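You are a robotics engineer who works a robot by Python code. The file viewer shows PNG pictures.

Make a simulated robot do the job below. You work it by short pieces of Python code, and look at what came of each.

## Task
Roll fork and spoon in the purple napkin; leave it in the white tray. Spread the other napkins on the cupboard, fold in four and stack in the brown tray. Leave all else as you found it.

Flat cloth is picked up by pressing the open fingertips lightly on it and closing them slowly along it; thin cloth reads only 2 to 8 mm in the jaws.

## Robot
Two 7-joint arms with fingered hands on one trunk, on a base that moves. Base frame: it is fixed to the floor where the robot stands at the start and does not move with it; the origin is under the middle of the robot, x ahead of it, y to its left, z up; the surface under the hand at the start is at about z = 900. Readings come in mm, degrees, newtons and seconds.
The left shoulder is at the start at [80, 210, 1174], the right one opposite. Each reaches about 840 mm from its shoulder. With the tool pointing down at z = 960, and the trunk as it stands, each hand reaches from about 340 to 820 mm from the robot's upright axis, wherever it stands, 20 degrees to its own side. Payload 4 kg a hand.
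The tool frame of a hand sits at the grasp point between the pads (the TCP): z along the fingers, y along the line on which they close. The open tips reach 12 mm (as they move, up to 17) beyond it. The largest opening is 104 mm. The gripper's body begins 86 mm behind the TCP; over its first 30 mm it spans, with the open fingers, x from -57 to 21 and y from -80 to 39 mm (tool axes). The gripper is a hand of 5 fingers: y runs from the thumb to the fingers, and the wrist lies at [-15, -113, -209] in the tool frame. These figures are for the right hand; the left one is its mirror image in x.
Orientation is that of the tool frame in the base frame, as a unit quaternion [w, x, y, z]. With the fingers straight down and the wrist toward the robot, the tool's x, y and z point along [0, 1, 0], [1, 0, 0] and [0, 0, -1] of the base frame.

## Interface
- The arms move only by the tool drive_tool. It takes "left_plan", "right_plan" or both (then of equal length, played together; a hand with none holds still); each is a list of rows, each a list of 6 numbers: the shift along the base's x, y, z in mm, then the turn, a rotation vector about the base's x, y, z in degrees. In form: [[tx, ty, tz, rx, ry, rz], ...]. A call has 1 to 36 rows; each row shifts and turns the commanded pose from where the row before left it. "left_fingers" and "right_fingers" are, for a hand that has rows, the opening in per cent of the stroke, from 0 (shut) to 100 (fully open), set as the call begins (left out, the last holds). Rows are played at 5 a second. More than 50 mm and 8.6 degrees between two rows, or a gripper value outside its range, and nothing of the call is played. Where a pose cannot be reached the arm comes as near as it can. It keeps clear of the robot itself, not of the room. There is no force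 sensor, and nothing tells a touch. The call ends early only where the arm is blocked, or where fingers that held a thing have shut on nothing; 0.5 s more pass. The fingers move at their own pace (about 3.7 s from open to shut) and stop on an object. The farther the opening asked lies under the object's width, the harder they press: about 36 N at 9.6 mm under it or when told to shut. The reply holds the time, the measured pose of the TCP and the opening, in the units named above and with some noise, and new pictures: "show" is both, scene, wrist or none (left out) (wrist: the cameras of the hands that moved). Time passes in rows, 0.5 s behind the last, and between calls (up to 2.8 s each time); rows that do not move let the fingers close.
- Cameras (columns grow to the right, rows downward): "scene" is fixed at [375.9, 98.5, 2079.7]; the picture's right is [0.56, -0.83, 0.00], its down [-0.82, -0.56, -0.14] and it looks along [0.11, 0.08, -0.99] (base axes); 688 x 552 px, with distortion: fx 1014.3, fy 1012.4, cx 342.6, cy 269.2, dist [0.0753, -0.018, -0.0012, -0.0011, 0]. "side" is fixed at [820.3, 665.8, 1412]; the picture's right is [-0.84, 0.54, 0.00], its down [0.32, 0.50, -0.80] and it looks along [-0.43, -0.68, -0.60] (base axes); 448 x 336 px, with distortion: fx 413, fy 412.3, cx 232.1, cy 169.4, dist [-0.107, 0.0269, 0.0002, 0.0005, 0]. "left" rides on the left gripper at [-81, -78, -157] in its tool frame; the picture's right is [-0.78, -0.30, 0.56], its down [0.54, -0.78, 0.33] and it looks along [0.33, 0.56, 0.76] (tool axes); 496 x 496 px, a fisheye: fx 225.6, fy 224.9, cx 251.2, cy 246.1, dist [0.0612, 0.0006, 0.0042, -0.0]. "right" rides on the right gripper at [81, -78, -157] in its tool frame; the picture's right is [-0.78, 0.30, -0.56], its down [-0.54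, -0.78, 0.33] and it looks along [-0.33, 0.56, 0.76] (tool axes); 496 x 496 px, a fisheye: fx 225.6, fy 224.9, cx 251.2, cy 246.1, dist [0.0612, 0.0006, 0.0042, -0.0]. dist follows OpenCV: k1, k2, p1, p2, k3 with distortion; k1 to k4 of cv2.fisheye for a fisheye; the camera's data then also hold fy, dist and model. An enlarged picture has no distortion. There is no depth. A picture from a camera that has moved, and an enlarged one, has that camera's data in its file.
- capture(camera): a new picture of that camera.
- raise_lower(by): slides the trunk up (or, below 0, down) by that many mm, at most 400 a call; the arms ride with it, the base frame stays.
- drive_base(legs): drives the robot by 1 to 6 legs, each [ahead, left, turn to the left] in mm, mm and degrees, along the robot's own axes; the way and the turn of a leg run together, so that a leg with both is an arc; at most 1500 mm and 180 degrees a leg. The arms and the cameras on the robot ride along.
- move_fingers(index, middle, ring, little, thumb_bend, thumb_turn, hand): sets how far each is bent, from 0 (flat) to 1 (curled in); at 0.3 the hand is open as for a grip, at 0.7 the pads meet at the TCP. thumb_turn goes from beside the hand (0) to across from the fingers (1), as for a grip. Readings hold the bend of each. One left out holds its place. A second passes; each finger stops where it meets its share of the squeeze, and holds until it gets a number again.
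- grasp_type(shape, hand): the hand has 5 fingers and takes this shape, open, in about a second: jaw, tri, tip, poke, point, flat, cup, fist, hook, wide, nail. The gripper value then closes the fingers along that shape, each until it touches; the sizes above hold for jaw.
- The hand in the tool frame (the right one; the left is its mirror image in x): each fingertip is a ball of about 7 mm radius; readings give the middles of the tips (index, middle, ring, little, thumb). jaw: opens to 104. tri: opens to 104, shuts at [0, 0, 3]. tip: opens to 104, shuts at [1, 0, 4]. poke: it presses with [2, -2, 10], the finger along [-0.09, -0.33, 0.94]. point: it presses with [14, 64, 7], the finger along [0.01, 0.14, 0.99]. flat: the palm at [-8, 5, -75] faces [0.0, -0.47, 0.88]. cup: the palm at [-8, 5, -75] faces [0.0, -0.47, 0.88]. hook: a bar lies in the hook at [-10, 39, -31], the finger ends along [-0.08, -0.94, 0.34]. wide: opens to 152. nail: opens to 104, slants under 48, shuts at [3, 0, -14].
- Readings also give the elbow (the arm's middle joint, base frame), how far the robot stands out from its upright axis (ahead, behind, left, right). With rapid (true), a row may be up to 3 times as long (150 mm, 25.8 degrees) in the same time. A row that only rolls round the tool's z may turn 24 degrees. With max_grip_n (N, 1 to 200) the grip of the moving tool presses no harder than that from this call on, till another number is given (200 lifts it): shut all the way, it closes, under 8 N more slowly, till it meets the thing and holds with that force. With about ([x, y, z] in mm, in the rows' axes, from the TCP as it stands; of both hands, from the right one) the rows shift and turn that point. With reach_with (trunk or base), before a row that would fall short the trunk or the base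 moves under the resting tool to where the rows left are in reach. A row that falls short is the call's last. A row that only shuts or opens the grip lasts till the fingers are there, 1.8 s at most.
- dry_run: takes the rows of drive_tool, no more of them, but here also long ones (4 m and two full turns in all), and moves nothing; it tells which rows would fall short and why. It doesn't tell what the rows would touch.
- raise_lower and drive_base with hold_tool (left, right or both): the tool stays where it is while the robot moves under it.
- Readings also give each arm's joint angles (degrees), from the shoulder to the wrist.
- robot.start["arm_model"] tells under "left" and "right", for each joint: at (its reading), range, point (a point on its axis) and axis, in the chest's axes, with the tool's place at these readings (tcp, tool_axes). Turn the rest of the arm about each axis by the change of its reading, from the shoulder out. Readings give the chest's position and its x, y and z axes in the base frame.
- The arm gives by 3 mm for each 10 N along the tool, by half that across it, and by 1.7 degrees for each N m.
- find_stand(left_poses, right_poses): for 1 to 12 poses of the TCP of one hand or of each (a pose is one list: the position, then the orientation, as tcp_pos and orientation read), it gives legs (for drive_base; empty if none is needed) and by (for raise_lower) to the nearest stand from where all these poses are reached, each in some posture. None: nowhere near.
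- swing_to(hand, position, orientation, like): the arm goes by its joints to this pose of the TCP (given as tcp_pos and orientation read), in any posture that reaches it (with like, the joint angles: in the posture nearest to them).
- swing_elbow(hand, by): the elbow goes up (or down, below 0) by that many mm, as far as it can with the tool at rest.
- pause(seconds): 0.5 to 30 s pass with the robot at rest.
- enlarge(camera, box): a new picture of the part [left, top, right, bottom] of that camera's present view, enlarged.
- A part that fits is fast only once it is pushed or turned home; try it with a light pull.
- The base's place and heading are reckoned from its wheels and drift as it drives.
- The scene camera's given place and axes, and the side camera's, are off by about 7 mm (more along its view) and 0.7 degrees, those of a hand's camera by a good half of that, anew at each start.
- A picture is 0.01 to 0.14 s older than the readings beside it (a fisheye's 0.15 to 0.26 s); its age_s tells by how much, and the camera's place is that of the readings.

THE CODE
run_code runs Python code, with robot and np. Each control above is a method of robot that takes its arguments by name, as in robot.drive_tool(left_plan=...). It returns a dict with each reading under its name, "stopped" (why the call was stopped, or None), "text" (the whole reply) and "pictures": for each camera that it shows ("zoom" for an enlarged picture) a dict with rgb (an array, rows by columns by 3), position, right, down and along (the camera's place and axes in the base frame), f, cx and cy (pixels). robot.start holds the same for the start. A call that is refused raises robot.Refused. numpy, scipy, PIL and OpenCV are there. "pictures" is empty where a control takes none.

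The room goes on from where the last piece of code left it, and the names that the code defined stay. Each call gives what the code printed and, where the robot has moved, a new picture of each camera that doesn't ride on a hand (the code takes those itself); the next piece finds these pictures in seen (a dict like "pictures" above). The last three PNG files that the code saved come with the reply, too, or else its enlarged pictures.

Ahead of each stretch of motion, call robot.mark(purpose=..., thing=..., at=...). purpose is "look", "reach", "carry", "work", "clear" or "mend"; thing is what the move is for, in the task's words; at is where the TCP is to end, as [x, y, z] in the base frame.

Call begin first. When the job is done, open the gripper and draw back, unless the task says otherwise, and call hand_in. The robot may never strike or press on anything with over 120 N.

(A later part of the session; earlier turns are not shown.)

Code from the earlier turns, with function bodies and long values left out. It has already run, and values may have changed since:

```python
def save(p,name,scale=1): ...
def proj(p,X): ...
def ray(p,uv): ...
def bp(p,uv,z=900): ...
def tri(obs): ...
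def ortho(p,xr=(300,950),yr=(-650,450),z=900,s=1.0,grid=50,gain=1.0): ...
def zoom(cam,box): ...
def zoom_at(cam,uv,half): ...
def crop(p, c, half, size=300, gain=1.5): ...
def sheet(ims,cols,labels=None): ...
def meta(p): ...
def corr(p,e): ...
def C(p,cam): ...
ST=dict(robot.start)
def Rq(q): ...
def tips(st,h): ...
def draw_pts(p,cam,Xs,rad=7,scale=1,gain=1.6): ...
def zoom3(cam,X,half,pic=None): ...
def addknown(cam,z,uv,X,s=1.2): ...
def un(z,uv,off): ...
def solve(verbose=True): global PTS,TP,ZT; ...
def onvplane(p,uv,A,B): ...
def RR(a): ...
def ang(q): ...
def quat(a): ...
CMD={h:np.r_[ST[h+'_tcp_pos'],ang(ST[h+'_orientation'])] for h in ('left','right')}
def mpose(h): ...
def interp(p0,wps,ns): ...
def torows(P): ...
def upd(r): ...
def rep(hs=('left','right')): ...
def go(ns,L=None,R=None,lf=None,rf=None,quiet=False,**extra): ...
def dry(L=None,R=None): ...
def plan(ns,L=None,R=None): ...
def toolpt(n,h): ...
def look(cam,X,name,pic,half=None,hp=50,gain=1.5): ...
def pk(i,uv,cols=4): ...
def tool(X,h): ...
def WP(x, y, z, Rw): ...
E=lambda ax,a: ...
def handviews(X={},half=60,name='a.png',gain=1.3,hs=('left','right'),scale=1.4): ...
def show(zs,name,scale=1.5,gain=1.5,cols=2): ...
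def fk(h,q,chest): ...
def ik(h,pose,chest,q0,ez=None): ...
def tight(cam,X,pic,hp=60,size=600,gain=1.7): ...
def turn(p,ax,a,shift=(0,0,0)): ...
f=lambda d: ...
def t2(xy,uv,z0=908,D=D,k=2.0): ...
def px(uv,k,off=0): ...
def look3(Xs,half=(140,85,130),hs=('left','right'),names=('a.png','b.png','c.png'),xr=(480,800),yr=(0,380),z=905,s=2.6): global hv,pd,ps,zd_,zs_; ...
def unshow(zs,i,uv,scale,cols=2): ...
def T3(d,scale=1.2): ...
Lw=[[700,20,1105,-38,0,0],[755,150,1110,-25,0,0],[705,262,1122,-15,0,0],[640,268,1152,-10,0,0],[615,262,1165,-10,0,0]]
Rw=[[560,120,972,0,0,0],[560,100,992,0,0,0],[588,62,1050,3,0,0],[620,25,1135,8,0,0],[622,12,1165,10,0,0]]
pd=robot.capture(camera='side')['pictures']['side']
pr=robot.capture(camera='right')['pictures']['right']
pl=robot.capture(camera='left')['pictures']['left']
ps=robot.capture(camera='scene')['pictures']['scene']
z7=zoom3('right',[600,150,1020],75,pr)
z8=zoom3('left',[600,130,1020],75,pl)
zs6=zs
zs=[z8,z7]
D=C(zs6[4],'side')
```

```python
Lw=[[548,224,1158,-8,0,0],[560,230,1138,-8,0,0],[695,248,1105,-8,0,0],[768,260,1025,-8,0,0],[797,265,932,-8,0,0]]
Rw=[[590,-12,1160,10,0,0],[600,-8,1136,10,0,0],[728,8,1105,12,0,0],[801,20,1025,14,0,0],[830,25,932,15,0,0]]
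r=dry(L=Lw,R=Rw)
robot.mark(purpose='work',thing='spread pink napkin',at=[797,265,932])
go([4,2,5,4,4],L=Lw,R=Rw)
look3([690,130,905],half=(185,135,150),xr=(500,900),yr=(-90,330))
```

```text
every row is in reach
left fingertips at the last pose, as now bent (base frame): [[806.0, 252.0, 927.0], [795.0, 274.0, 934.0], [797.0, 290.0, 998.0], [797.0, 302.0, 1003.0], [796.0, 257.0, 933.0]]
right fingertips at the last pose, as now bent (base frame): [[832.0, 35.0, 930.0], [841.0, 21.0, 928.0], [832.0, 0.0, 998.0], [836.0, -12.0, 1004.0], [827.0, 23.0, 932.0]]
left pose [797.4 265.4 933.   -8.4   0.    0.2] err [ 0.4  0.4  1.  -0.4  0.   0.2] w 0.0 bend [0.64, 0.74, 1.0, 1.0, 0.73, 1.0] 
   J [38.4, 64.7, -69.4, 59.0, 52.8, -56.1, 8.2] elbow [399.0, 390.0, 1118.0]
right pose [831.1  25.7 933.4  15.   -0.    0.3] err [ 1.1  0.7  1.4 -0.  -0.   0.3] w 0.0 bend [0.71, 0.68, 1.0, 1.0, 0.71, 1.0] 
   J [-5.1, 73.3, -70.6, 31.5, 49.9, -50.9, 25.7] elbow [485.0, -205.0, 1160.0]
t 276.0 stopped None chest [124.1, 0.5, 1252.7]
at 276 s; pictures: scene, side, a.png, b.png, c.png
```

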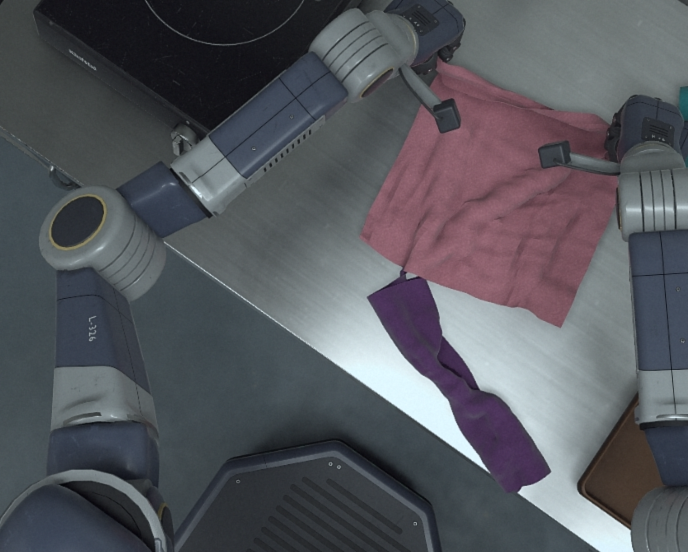

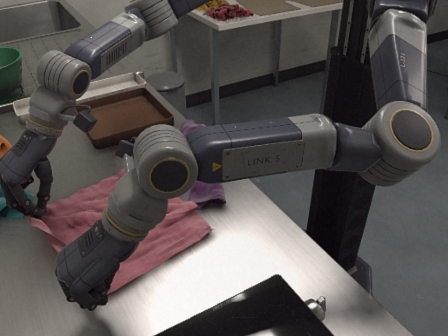

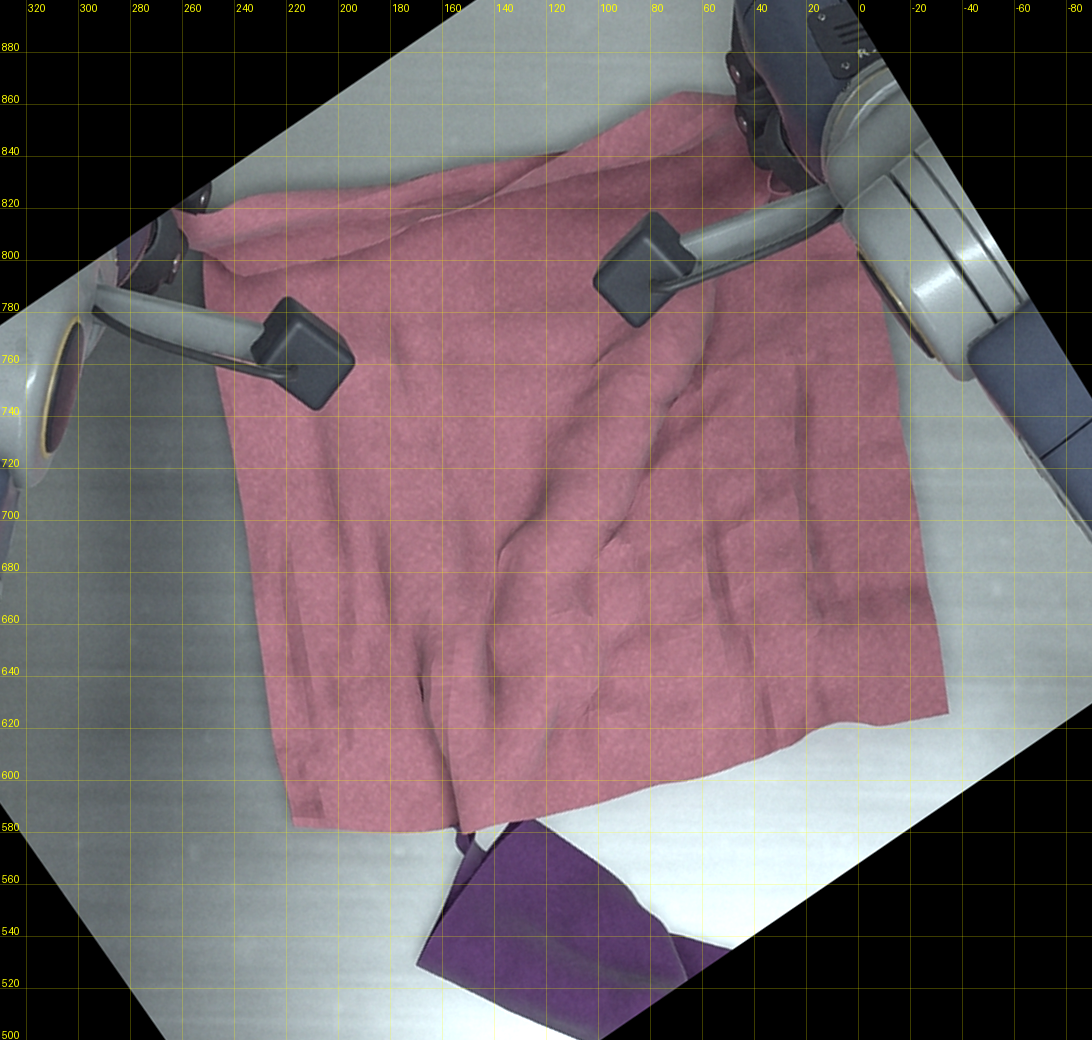

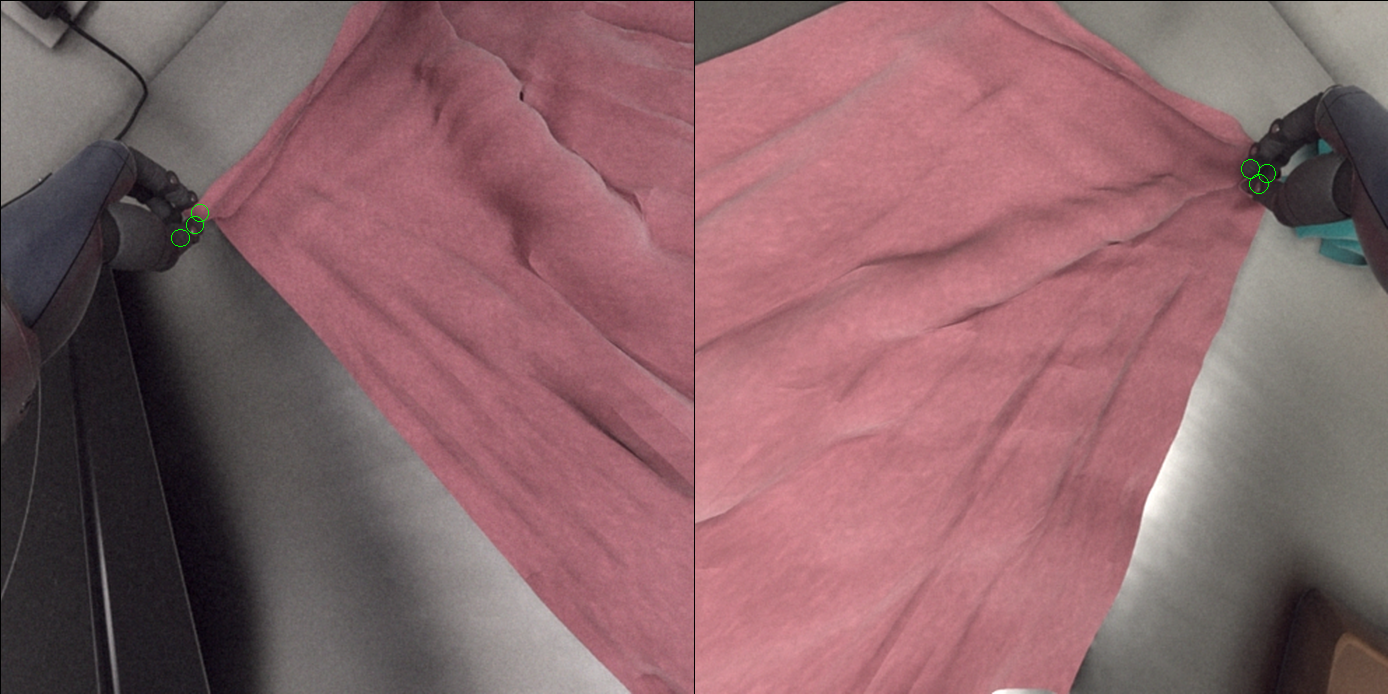

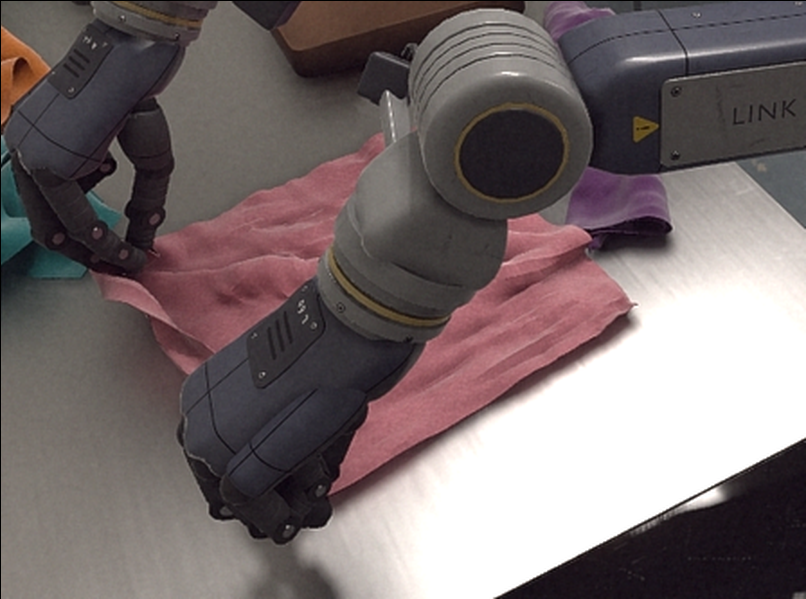

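```python
pd=robot.capture(camera='side')['pictures']['side']; pr=robot.capture(camera='right')['pictures']['right']; pl=robot.capture(camera='left')['pictures']['left']; ps=robot.capture(camera='scene')['pictures']['scene']
zs=[zoom3('left',[797,245,925],45,pl),zoom3('right',[835,40,925],50,pr),zoom3('side',[835,50,920],35,pd),zoom3('left',[835,45,920],28,pl),zoom3('right',[797,245,920],28,pr),zoom3('scene',[835,45,920],45,ps)]
show(zs,'a.png',0.95,1.3,cols=3)
```

```text
at 276 s; pictures: a.png
```

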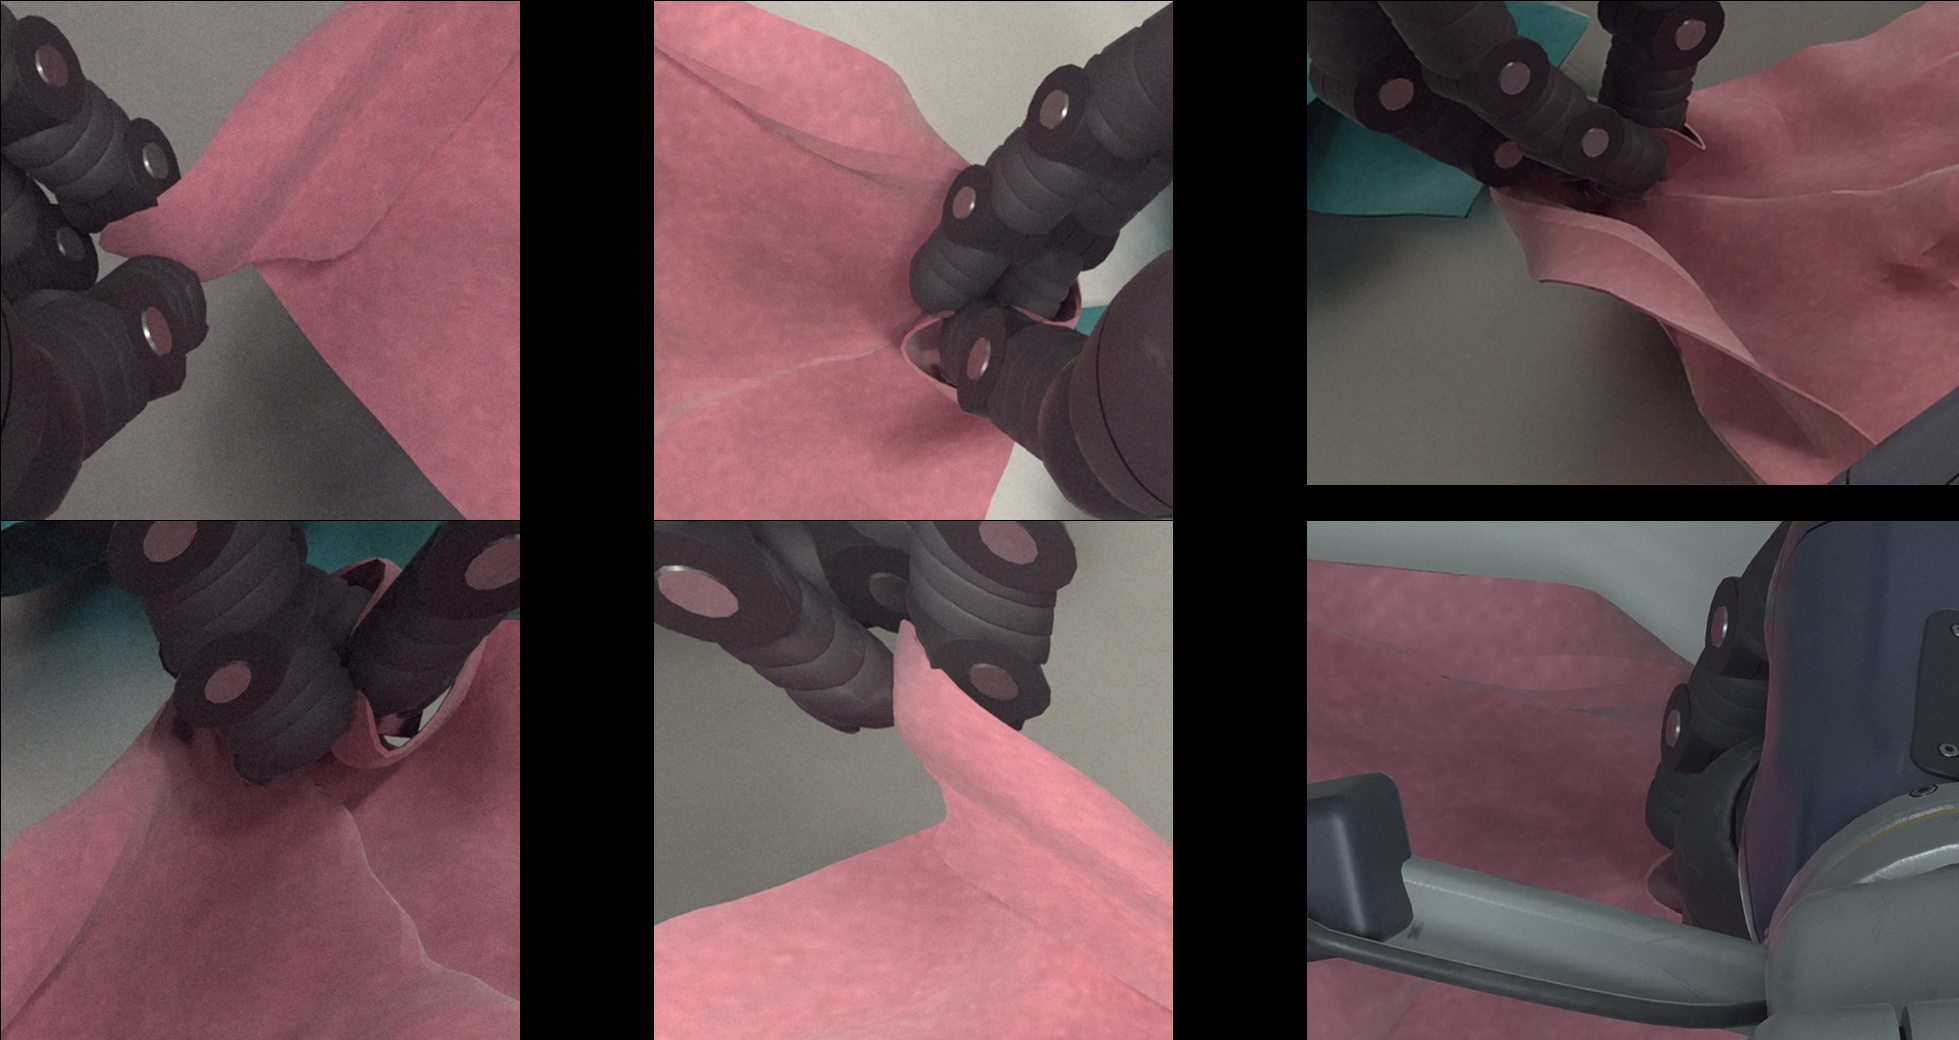

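```python
robot.mark(purpose='clear',thing='spread pink napkin',at=[795,280,965])
go([2],L=[[799,266,916,-8,0,0]],R=[[831,22,916,15,0,0]],quiet=True)
go([5,4],L=[[803,270,917,-8,0,0],[800,282,965,-12,0,0]],R=[[834,16,917,15,0,0],[828,0,968,18,0,0]],lf=36,rf=36,max_grip_n=7)
look3([690,130,905],half=(195,135,150),xr=(500,900),yr=(-90,330))
hv2=handviews(X={'left':[795,235,905],'right':[835,40,905]},half=65,name='b.png',gain=1.15)
```

```text
left pose [800.4 281.9 965.9 -12.3   0.2  -0. ] err [ 0.4 -0.1  0.9 -0.3  0.2 -0. ] w 37.7 bend [0.55, 0.55, 0.95, 0.96, 0.55, 1.0] 
   J [39.5, 68.4, -66.9, 57.5, 59.5, -59.2, -0.4] elbow [402.0, 398.0, 1135.0]
right pose [829.    0.2 969.9  18.    0.1  -0.1] err [ 1.   0.2  1.9 -0.   0.1 -0.1] w 37.0 bend [0.55, 0.55, 0.95, 0.96, 0.56, 1.0] 
   J [1.1, 74.6, -68.2, 39.4, 51.2, -56.1, 20.6] elbow [486.0, -236.1, 1166.0]
t 280.2 stopped None chest [124.2, 0.5, 1252.7]
at 280 s; pictures: scene, side, a.png, c.png, b.png
```

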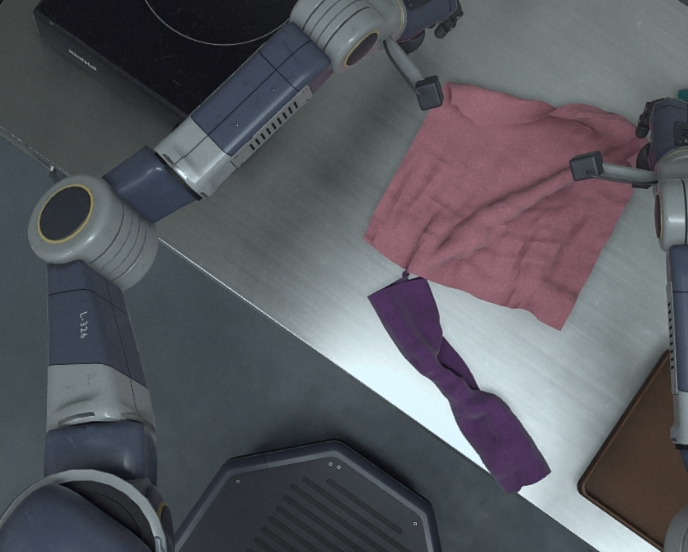

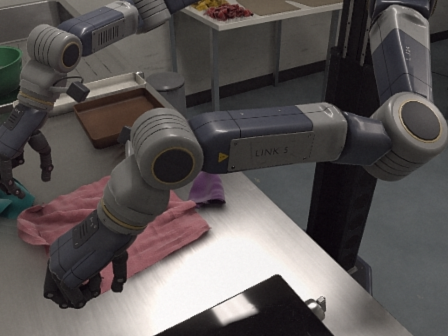

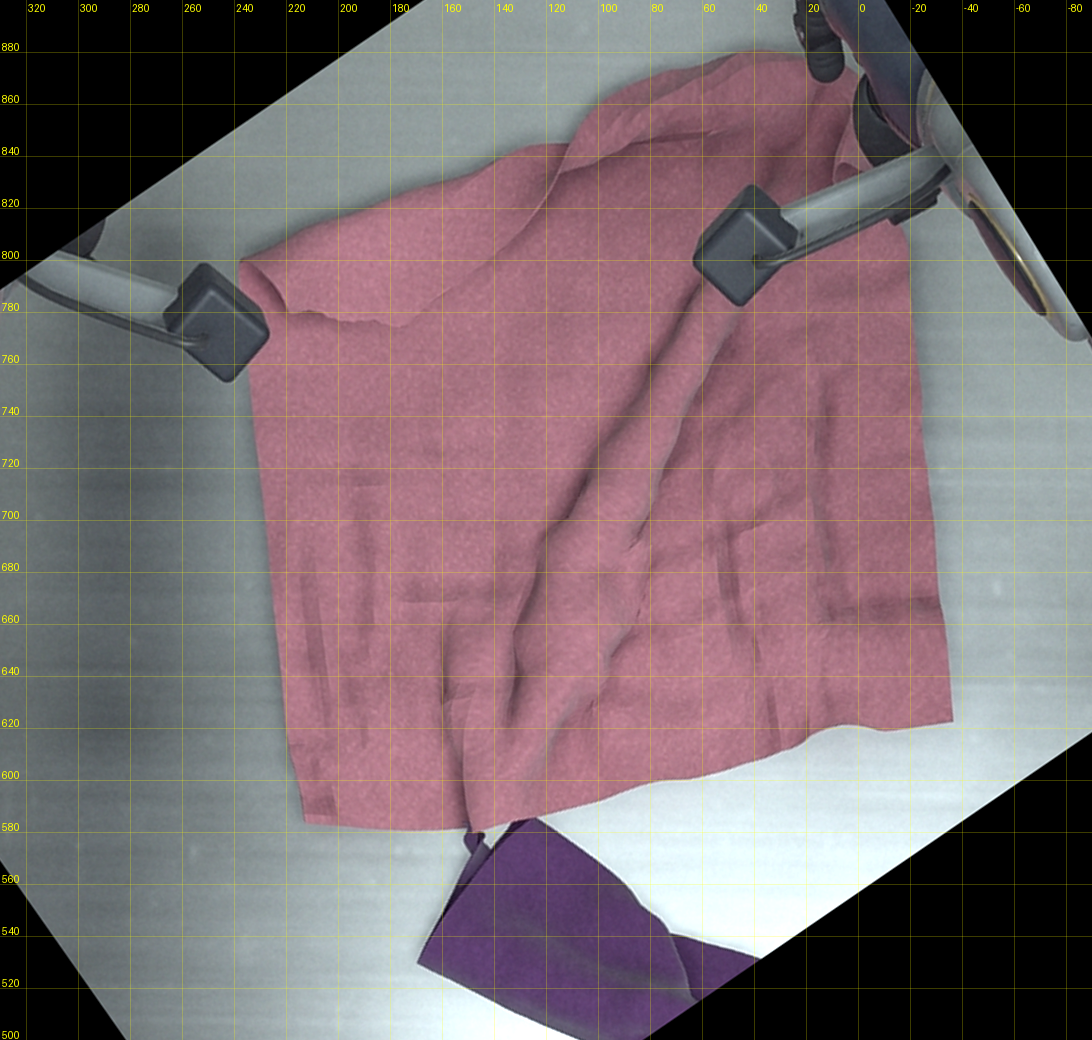

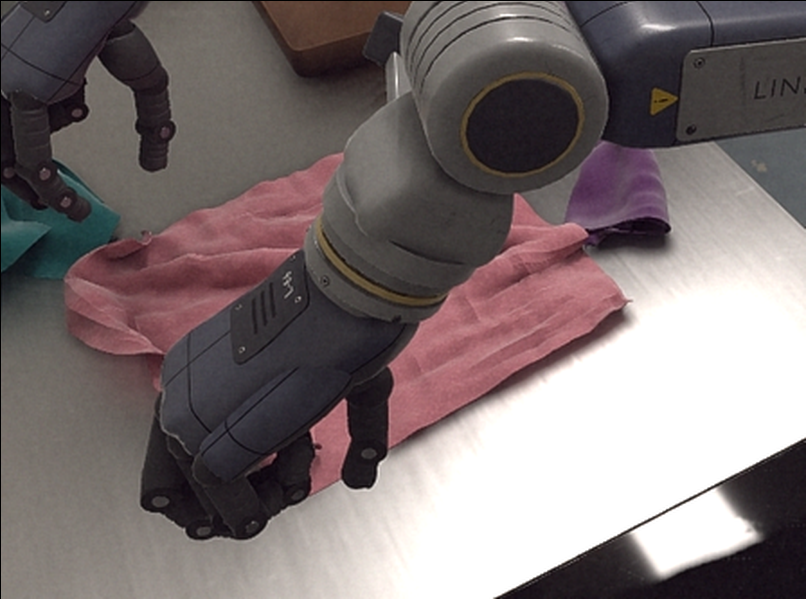

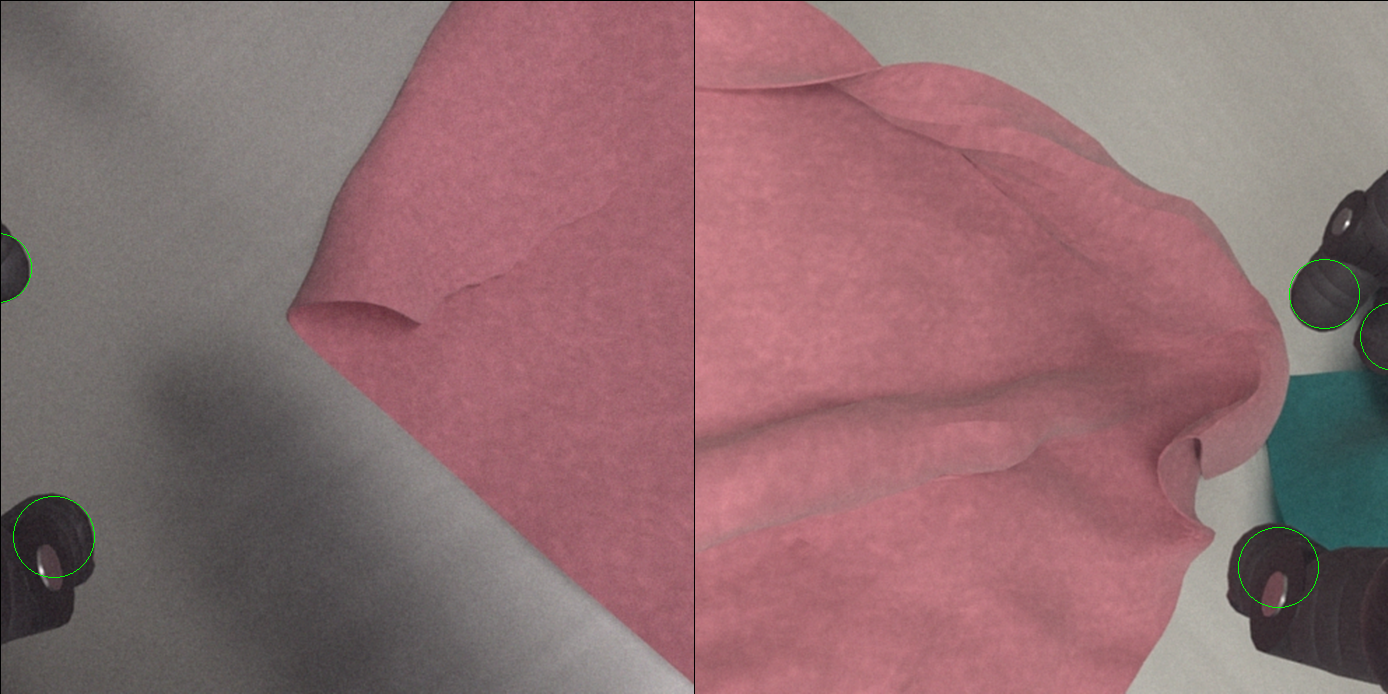

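```python
pd=robot.capture(camera='side')['pictures']['side']; pr=robot.capture(camera='right')['pictures']['right']; pl=robot.capture(camera='left')['pictures']['left']; ps=robot.capture(camera='scene')['pictures']['scene']
zs=[zoom3('left',[805,180,905],60,pl),zoom3('right',[848,10,912],32,pr),zoom3('side',[850,20,912],24,pd),zoom3('left',[850,25,912],24,pl),zoom3('right',[805,180,905],38,pr),zoom3('scene',[805,180,905],65,ps)]
cs=[C(z,c) for z,c in zip(zs,['left','right','side','left','right','scene'])]
show(zs,'a.png',0.95,1.3,cols=3)
print(ST['text'] if 'text' in ST else ST.keys())
```

```text
clock: 280.2
left_tcp_pos: [800.4, 281.9, 965.9]
left_orientation: [-0.001, 0.779, 0.627, -0.001]
left_gripper_width: 37.7
left_shape: tri
left_bend: [0.55, 0.55, 0.95, 0.96, 0.55, 1.0]
left_fingertips: [[-7.6, 26.4, 4.4], [9.0, 25.9, 4.7], [25.0, -7.5, -56.3], [36.8, -9.4, -61.3], [0.0, -26.8, 3.1]]
left_joint angles: [39.5, 68.4, -66.9, 57.5, 59.5, -59.2, -0.4]
left_elbow: [402.0, 398.0, 1135.0]
right_tcp_pos: [829.0, 0.2, 969.9]
right_orientation: [0.0, 0.588, 0.809, -0.001]
right_gripper_width: 37.0
right_shape: tri
right_bend: [0.55, 0.55, 0.95, 0.96, 0.56, 1.0]
right_fingertips: [[8.6, 26.1, 4.7], [-9.3, 26.3, 4.0], [-25.5, -8.0, -55.8], [-37.2, -8.0, -62.5], [-0.8, -27.1, 3.4]]
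right_joint angles: [1.1, 74.6, -68.2, 39.4, 51.2, -56.1, 20.6]
right_elbow: [486.0, -236.1, 1166.0]
left joints allow a turn about the tool's z of: [50.0, -100.0]
right joints allow a turn about the tool's z of: [50.0, -40.0]
trunk travel left (down, up): [-628.0, 212.0]
robot x, y, heading: [118.5, 2.5, -0.3]
stands out: [770.0, 270.0, 480.0, 310.0]
chest position: [124.2, 0.5, 1252.7]
chest axes: [[1.0, -0.0022, -0.0037], [0.0022, 1.0, -0.0009], [0.0037, 0.0009, 1.0]]
at 280 s; pictures: a.png
```

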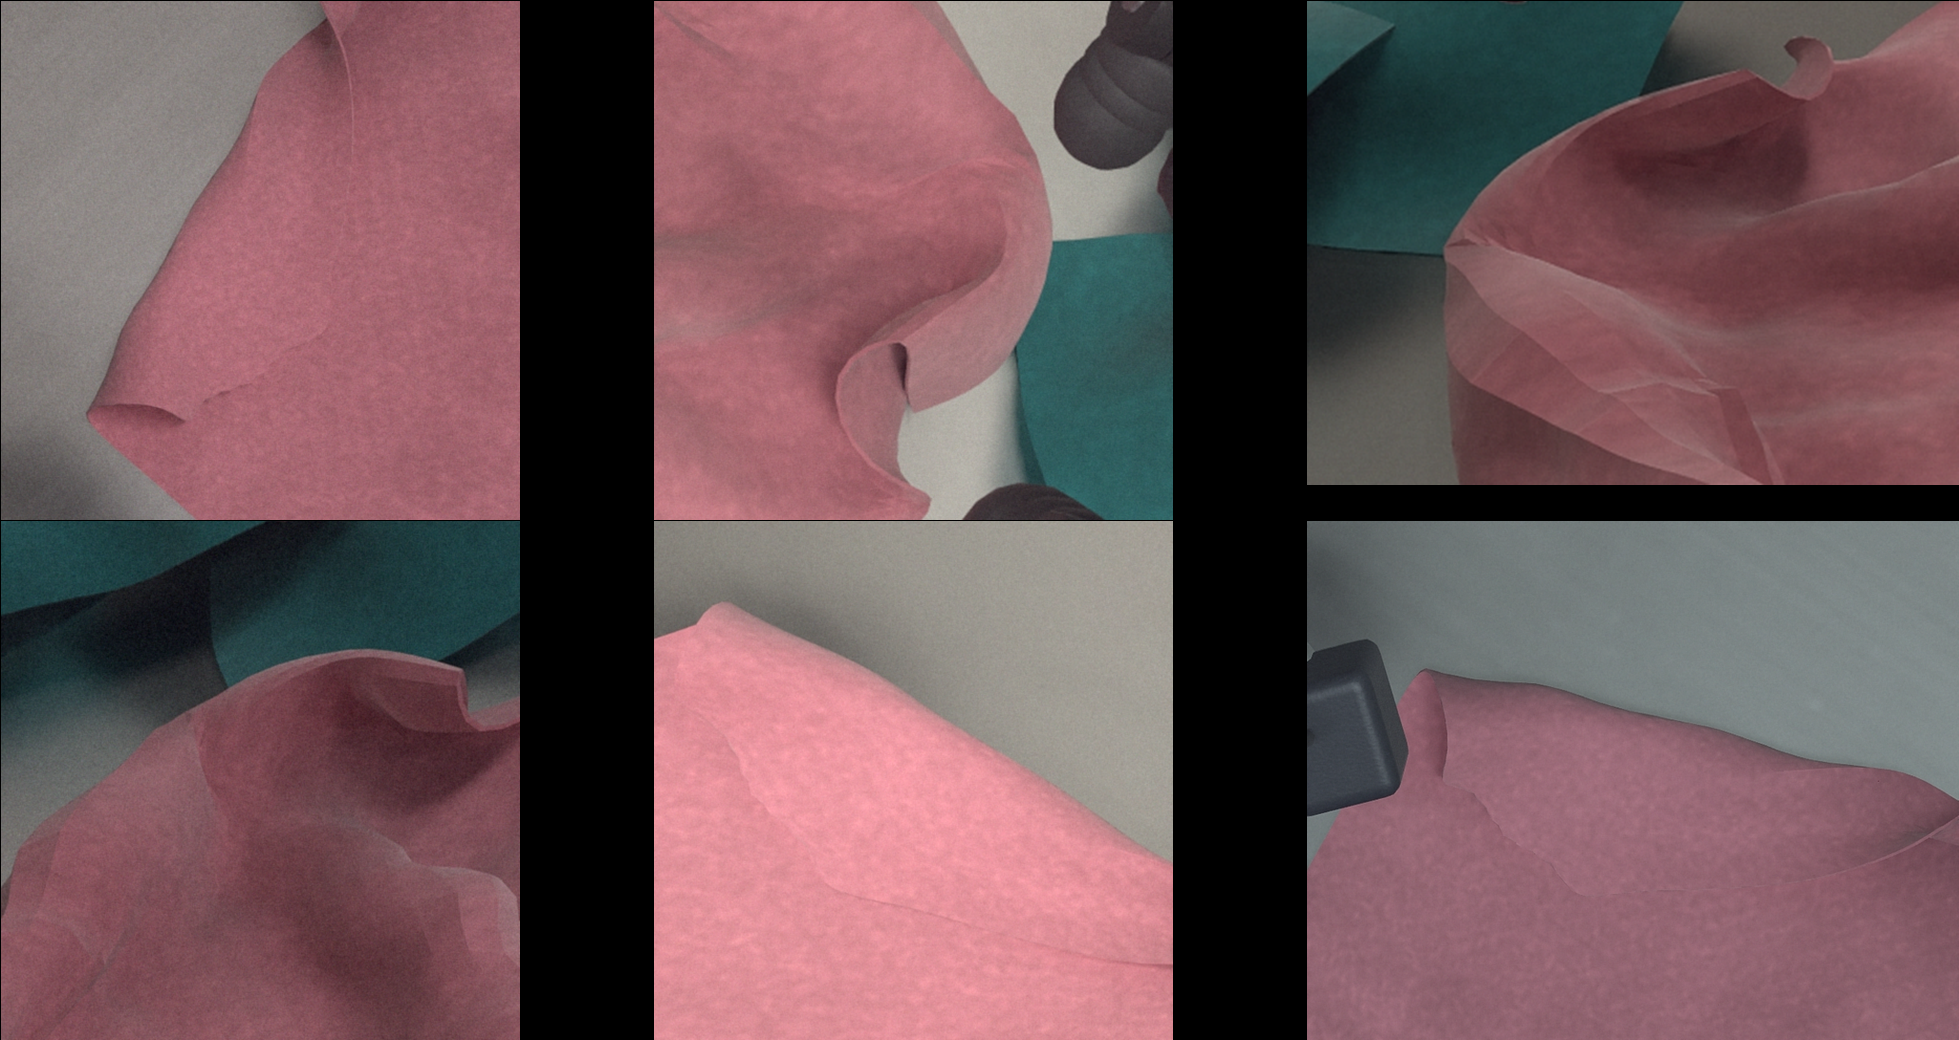

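```python
def T3(d,scale=0.95,cols=3): return tri([(cs[i],unshow(zs,i,uv,scale,cols)) for i,uv in d.items()])
print('ridge end',T3({1:(900,343),2:(1745,70),3:(461,668)}))
print('S',T3({1:(840,400),2:(1810,98)}))
print('S2',T3({1:(930,500),2:(1790,42)}))
print('corner tip',[bp(cs[1],unshow(zs,1,(913,411),.95,3),z).round(0) for z in (902,908,914)])
for uv in [(960,395),(1015,350),(1052,230),(990,90)]: print('far edge',bp(cs[1],unshow(zs,1,uv,.95,3),904).round(0))
for uv in [(950,305),(1000,265),(1003,190)]: print('ridge',bp(cs[1],unshow(zs,1,uv,.95,3),920).round(0))
print('H',T3({0:(328,328),4:(830,888),5:(1583,893)}))
print('fold',T3({0:(185,420),5:(1444,778)}))
print('loop',T3({0:(88,413),4:(720,603),5:(1425,670)}))
ch=np.array(ST['chest position'])
for dx in (0,42):
  for h,p in [('right',[850,5,915,45,0,0]),('right',[895,-10,912,10,0,0]),('right',[880,0,909,0,0,0]),('right',[890,-5,915,30,-15,0]),('left',[820,200,909,25,-1,0]),('left',[865,230,909,0,0,0]),('left',[865,230,909,-45,0,0]),('right',[880,0,909,45,0,0])]:
    print(dx,h,p,ik(h,np.array(p,float),ch+[dx,0,0],ST[h+'_joint angles']))
```

```text
ridge end (array([829.7,   7.3, 925.5]), [0.5, 0.1, 0.4])
S (array([822.7,   5.8, 915.3]), [0.6, 0.6])
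S2 (array([823.1, -13.5, 912.1]), [0.1, 0.1])
corner tip [array([835.,  -6., 902.]), array([832.,  -5., 908.]), array([829.,  -3., 914.])]
far edge [841. -10. 904.]
far edge [853. -12. 904.]
far edge [872.  -5. 904.]
far edge [881.  18. 904.]
ridge [841.   4. 920.]
ridge [852.   2. 920.]
ridge [860.   9. 920.]
H (array([775.2, 175.1, 903.3]), [0.2, 0.6, 0.7])
fold (array([777.8, 217.7, 912.8]), [0.1, 0.1])
loop (array([798.2, 236. , 909.7]), [0.6, 0.8, 0.6])
0 right [850, 5, 915, 45, 0, 0] (array([-12.,  77., -51.,   2.,  76., -47., -44.]), 4.3, array([ 488., -169., 1172.]))
0 right [895, -10, 912, 10, 0, 0] (array([-15.,  77., -81.,   2.,  74., -37.,  11.]), 15.6, array([ 488., -155., 1180.]))
0 right [880, 0, 909, 0, 0, 0] (array([-18.,  76., -81.,   2.,  62., -41.,  30.]), 9.5, array([ 485., -140., 1180.]))
0 right [890, -5, 915, 30, -15, 0] (array([ -5.,  69., -54.,  16.,  70., -29., -25.]), 0.0, array([ 478., -205., 1133.]))
0 left [820, 200, 909, 25, -1, 0] (array([ 20.,  65., -71.,  50.,  27., -66.,  60.]), 0.0, array([ 449.,  317., 1120.]))
0 left [865, 230, 909, 0, 0, 0] (array([ 19.,  70., -68.,  31.,  53., -47.,  14.]), 0.0, array([ 460.,  316., 1143.]))
0 left [865, 230, 909, -45, 0, 0] (array([ 11.,  76., -49.,   2.,  84., -56., -68.]), 12.3, array([ 482.,  279., 1169.]))
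0 right [880, 0, 909, 45, 0, 0] (array([-11.,  76., -63.,   2.,  89., -42., -45.]), 23.7, array([ 489., -175., 1172.]))
42 right [850, 5, 915, 45, 0, 0] (array([  1.,  68., -60.,  32.,  68., -52., -24.]), 0.0, array([ 519., -234., 1132.]))
42 right [895, -10, 912, 10, 0, 0] (array([ -7.,  73., -68.,  21.,  50., -47.,  23.]), 0.0, array([ 528., -196., 1157.]))
42 right [880, 0, 909, 0, 0, 0] (array([ -7.,  72., -72.,  27.,  41., -52.,  43.]), 0.0, array([ 527., -193., 1153.]))
42 right [890, -5, 915, 30, -15, 0] (array([  7.,  63., -68.,  40.,  57., -31.,  -0.]), 0.0, array([ 505., -264., 1112.]))
42 left [820, 200, 909, 25, -1, 0] (array([ 26.,  59., -71.,  65.,  21., -72.,  62.]), 0.0, array([ 463.,  338., 1094.]))
42 left [865, 230, 909, 0, 0, 0] (array([ 28.,  64., -70.,  50.,  45., -53.,  22.]), 0.0, array([ 471.,  353., 1119.]))
42 left [865, 230, 909, -45, 0, 0] (array([ 21.,  69., -53.,  24.,  79., -61., -57.]), 0.0, array([ 495.,  324., 1135.]))
42 right [880, 0, 909, 45, 0, 0] (array([ -8.,  74., -51.,  10.,  72., -49., -40.]), 0.0, array([ 528., -186., 1157.]))
at 280 s; pictures: none, as the robot has not moved
```

```python
robot.mark(purpose='reach',thing='pink napkin side edges',at=[700,210,911])
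r=robot.drive_base(legs=[[42,0,0]],hold_tool='both'); upd(r)
for h in ('left','right'): CMD[h]=mpose(h)
rep(); print(ST['robot x, y, heading'])
Lw=[[725,225,950,2,-0.9,0],[700,210,922,5,-0.9,0],[700,210,910.5,5,-0.9,0]]
Rw=[[745,-8,952,9,-0.9,0],[720,-10,922,6,-0.9,0],[720,-10,910,6,-0.9,0]]
r=dry(L=Lw,R=Rw)
go([5,4,3],L=Lw,R=Rw,lf=100,rf=100)
print(tips(ST,'left')[[0,1,4]],tips(ST,'right')[[0,1,4]])
look3([700,110,905],half=(195,135,150),xr=(500,900),yr=(-90,330))
```

```text
left pose [800.2 282.3 966.7 -12.3   0.2  -0. ] err [0. 0. 0. 0. 0. 0.] w 37.7 bend [0.55, 0.55, 0.95, 0.96, 0.55, 1.0] 
   J [47.4, 65.2, -69.8, 70.7, 56.7, -62.1, 4.6] elbow [412.0, 420.0, 1121.0]
right pose [828.8   0.5 970.1  18.    0.   -0.2] err [0. 0. 0. 0. 0. 0.] w 37.0 bend [0.55, 0.55, 0.95, 0.96, 0.56, 1.0] 
   J [8.0, 71.8, -72.2, 55.7, 47.2, -60.7, 30.1] elbow [519.9, -269.0, 1153.0]
t 281.8 stopped None chest [165.8, 0.5, 1252.9]
[165.0, -0.8, -0.1]
every row is in reach
left fingertips at the last pose, as now bent (base frame): [[728.0, 204.0, 906.0], [726.0, 221.0, 906.0], [691.0, 234.0, 965.0], [688.0, 246.0, 971.0], [674.0, 207.0, 906.0]]
right fingertips at the last pose, as now bent (base frame): [[746.0, 2.0, 905.0], [748.0, -16.0, 905.0], [716.0, -36.0, 965.0], [716.0, -48.0, 971.0], [694.0, -13.0, 905.0]]
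left pose [701.1 209.7 911.4   5.1  -1.1  -0.1] err [ 1.1 -0.3  0.9  0.1 -0.2 -0.1] w 99.2 bend [0.3, 0.3, 0.95, 0.96, 0.33, 0.97] 
   J [54.7, 48.1, -83.0, 98.2, 23.1, -72.1, 43.8] elbow [356.0, 402.0, 1051.0]
right pose [720.6 -10.5 911.    6.   -1.    0.1] err [ 0.6 -0.5  1.  -0.  -0.1  0.1] w 96.6 bend [0.32, 0.3, 0.95, 0.96, 0.35, 0.97] 
   J [18.4, 58.4, -82.5, 83.2, 25.4, -71.9, 60.3] elbow [477.0, -310.0, 1094.0]
t 284.7 stopped None chest [165.3, 0.0, 1253.1]
[[760.6 206.2 909.8]
 [760.2 224.1 908.9]
 [641.3 204.1 909.5]] [[776.2   4.  907.8]
 [782.1 -12.6 907.7]
 [661.8 -16.7 908.9]]
at 287 s; pictures: scene, side, a.png, b.png, c.png
```

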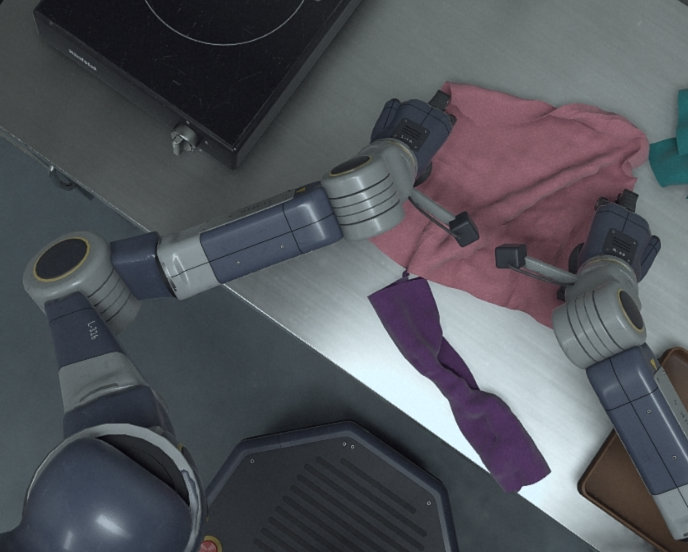

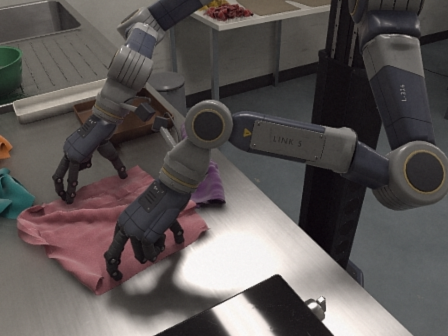

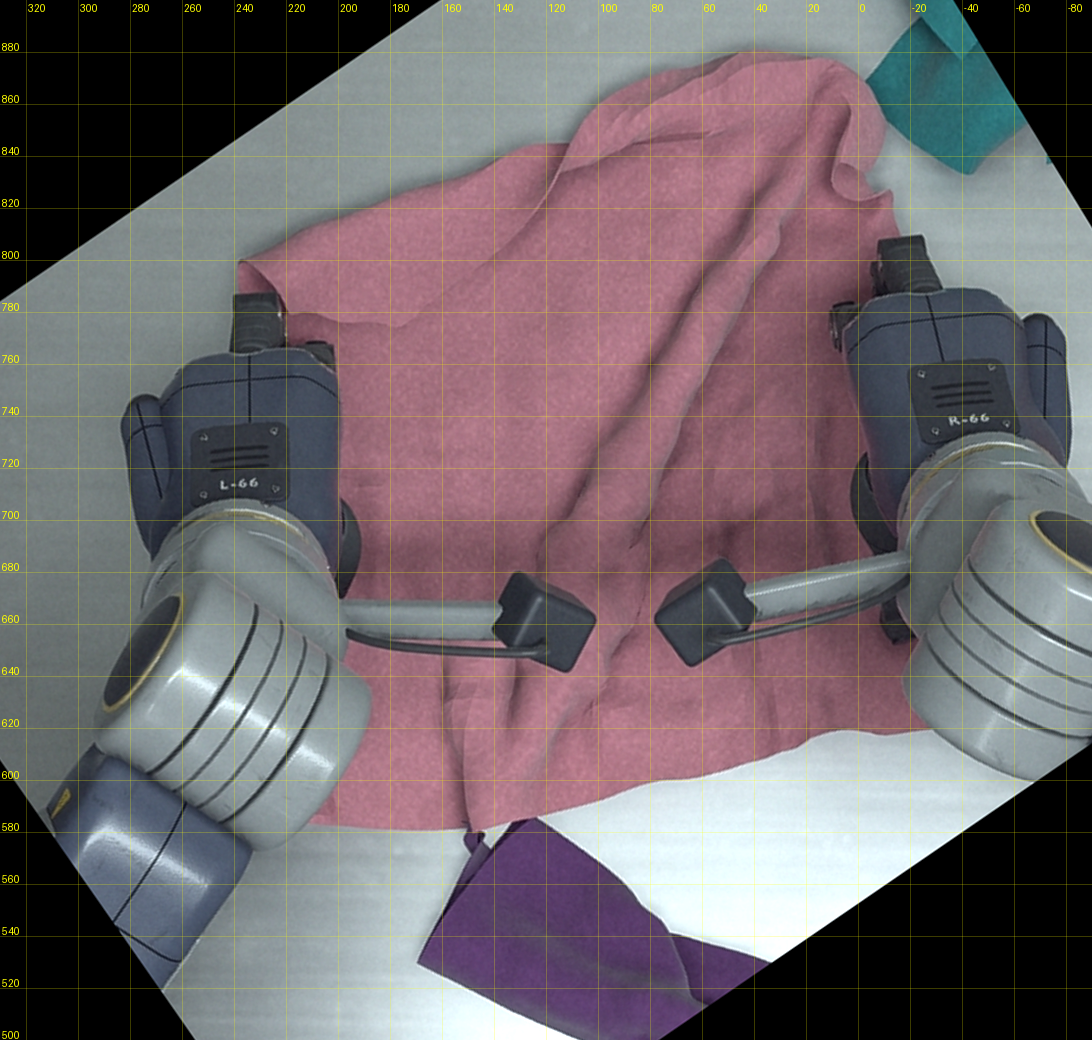

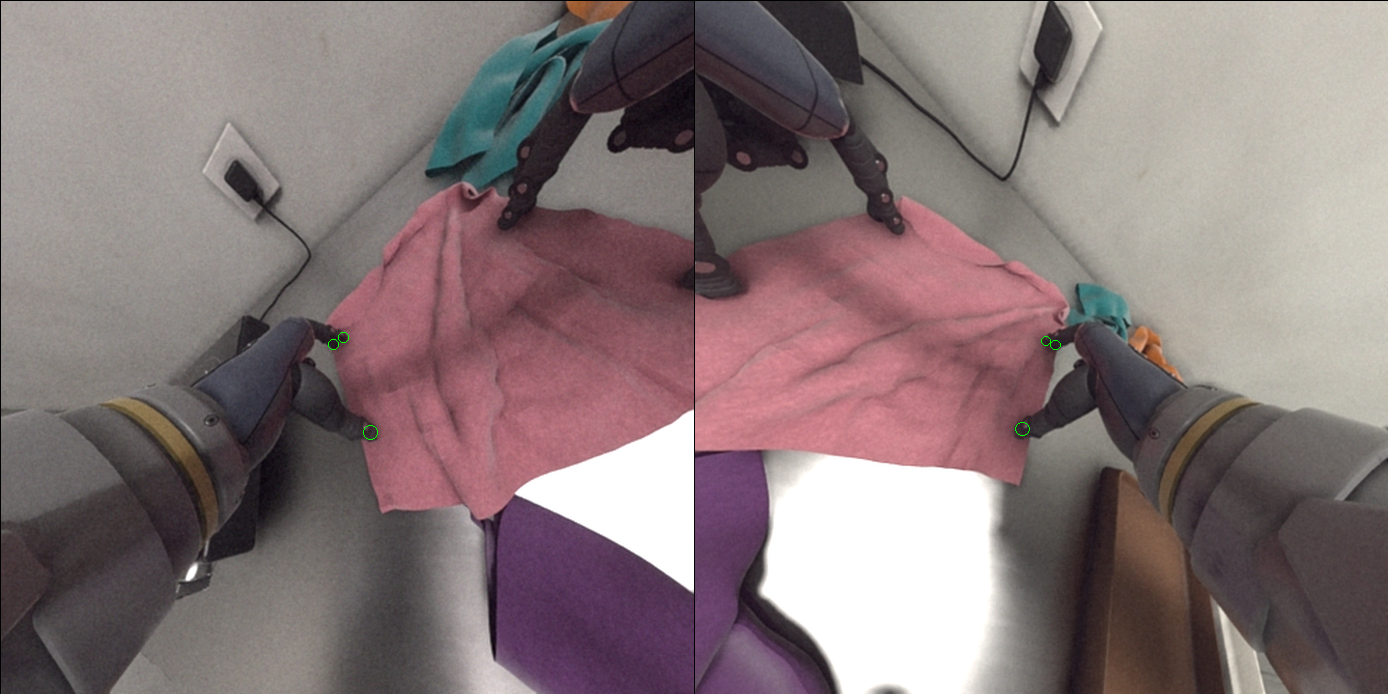

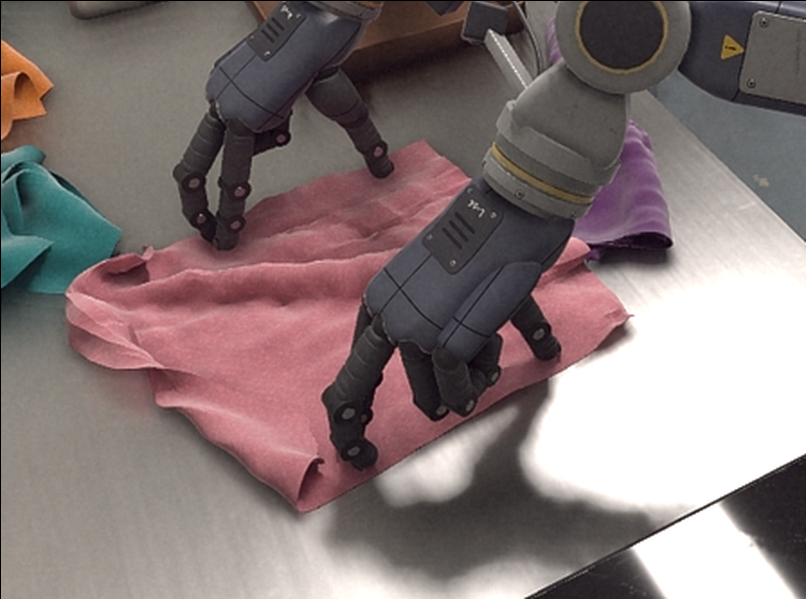

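```python
robot.mark(purpose='work',thing='spread pink napkin',at=[720,-42,910])
go([1,6],L=[[700,210,909,5,-0.6,0],[699,218,909,5,-0.6,0]],R=[[720,-10,909.6,6,-0.9,0],[718,-42,909.6,6,-0.9,0]])
print(tips(ST,'left')[[0,1,4]],tips(ST,'right')[[0,1,4]])
look3([700,110,905],half=(195,135,150),xr=(500,900),yr=(-90,330))
```

```text
left pose [699.7 216.5 911.3   4.9  -1.   -0.2] err [ 0.7 -1.5  2.3 -0.1 -0.4 -0.2] w 95.8 bend [0.3, 0.3, 0.95, 0.96, 0.37, 0.97] 
   J [56.2, 49.1, -83.9, 98.3, 24.4, -71.3, 43.3] elbow [352.0, 407.0, 1055.0]
right pose [718.6 -42.  910.8   6.2  -1.1   0.1] err [ 0.6  0.   1.2  0.2 -0.2  0.1] w 98.8 bend [0.31, 0.3, 0.95, 0.96, 0.14, 0.97] 
   J [24.8, 57.2, -83.6, 86.8, 25.6, -71.1, 57.2] elbow [462.0, -334.0, 1089.0]
t 288.6 stopped None chest [165.1, -0.4, 1252.8]
[[759.2 212.8 909.5]
 [757.6 230.2 908.4]
 [643.2 210.1 908.8]] [[775.  -27.  908.8]
 [777.4 -43.2 907.8]
 [658.8 -48.5 908.9]]
at 291 s; pictures: scene, side, a.png, b.png, c.png
```

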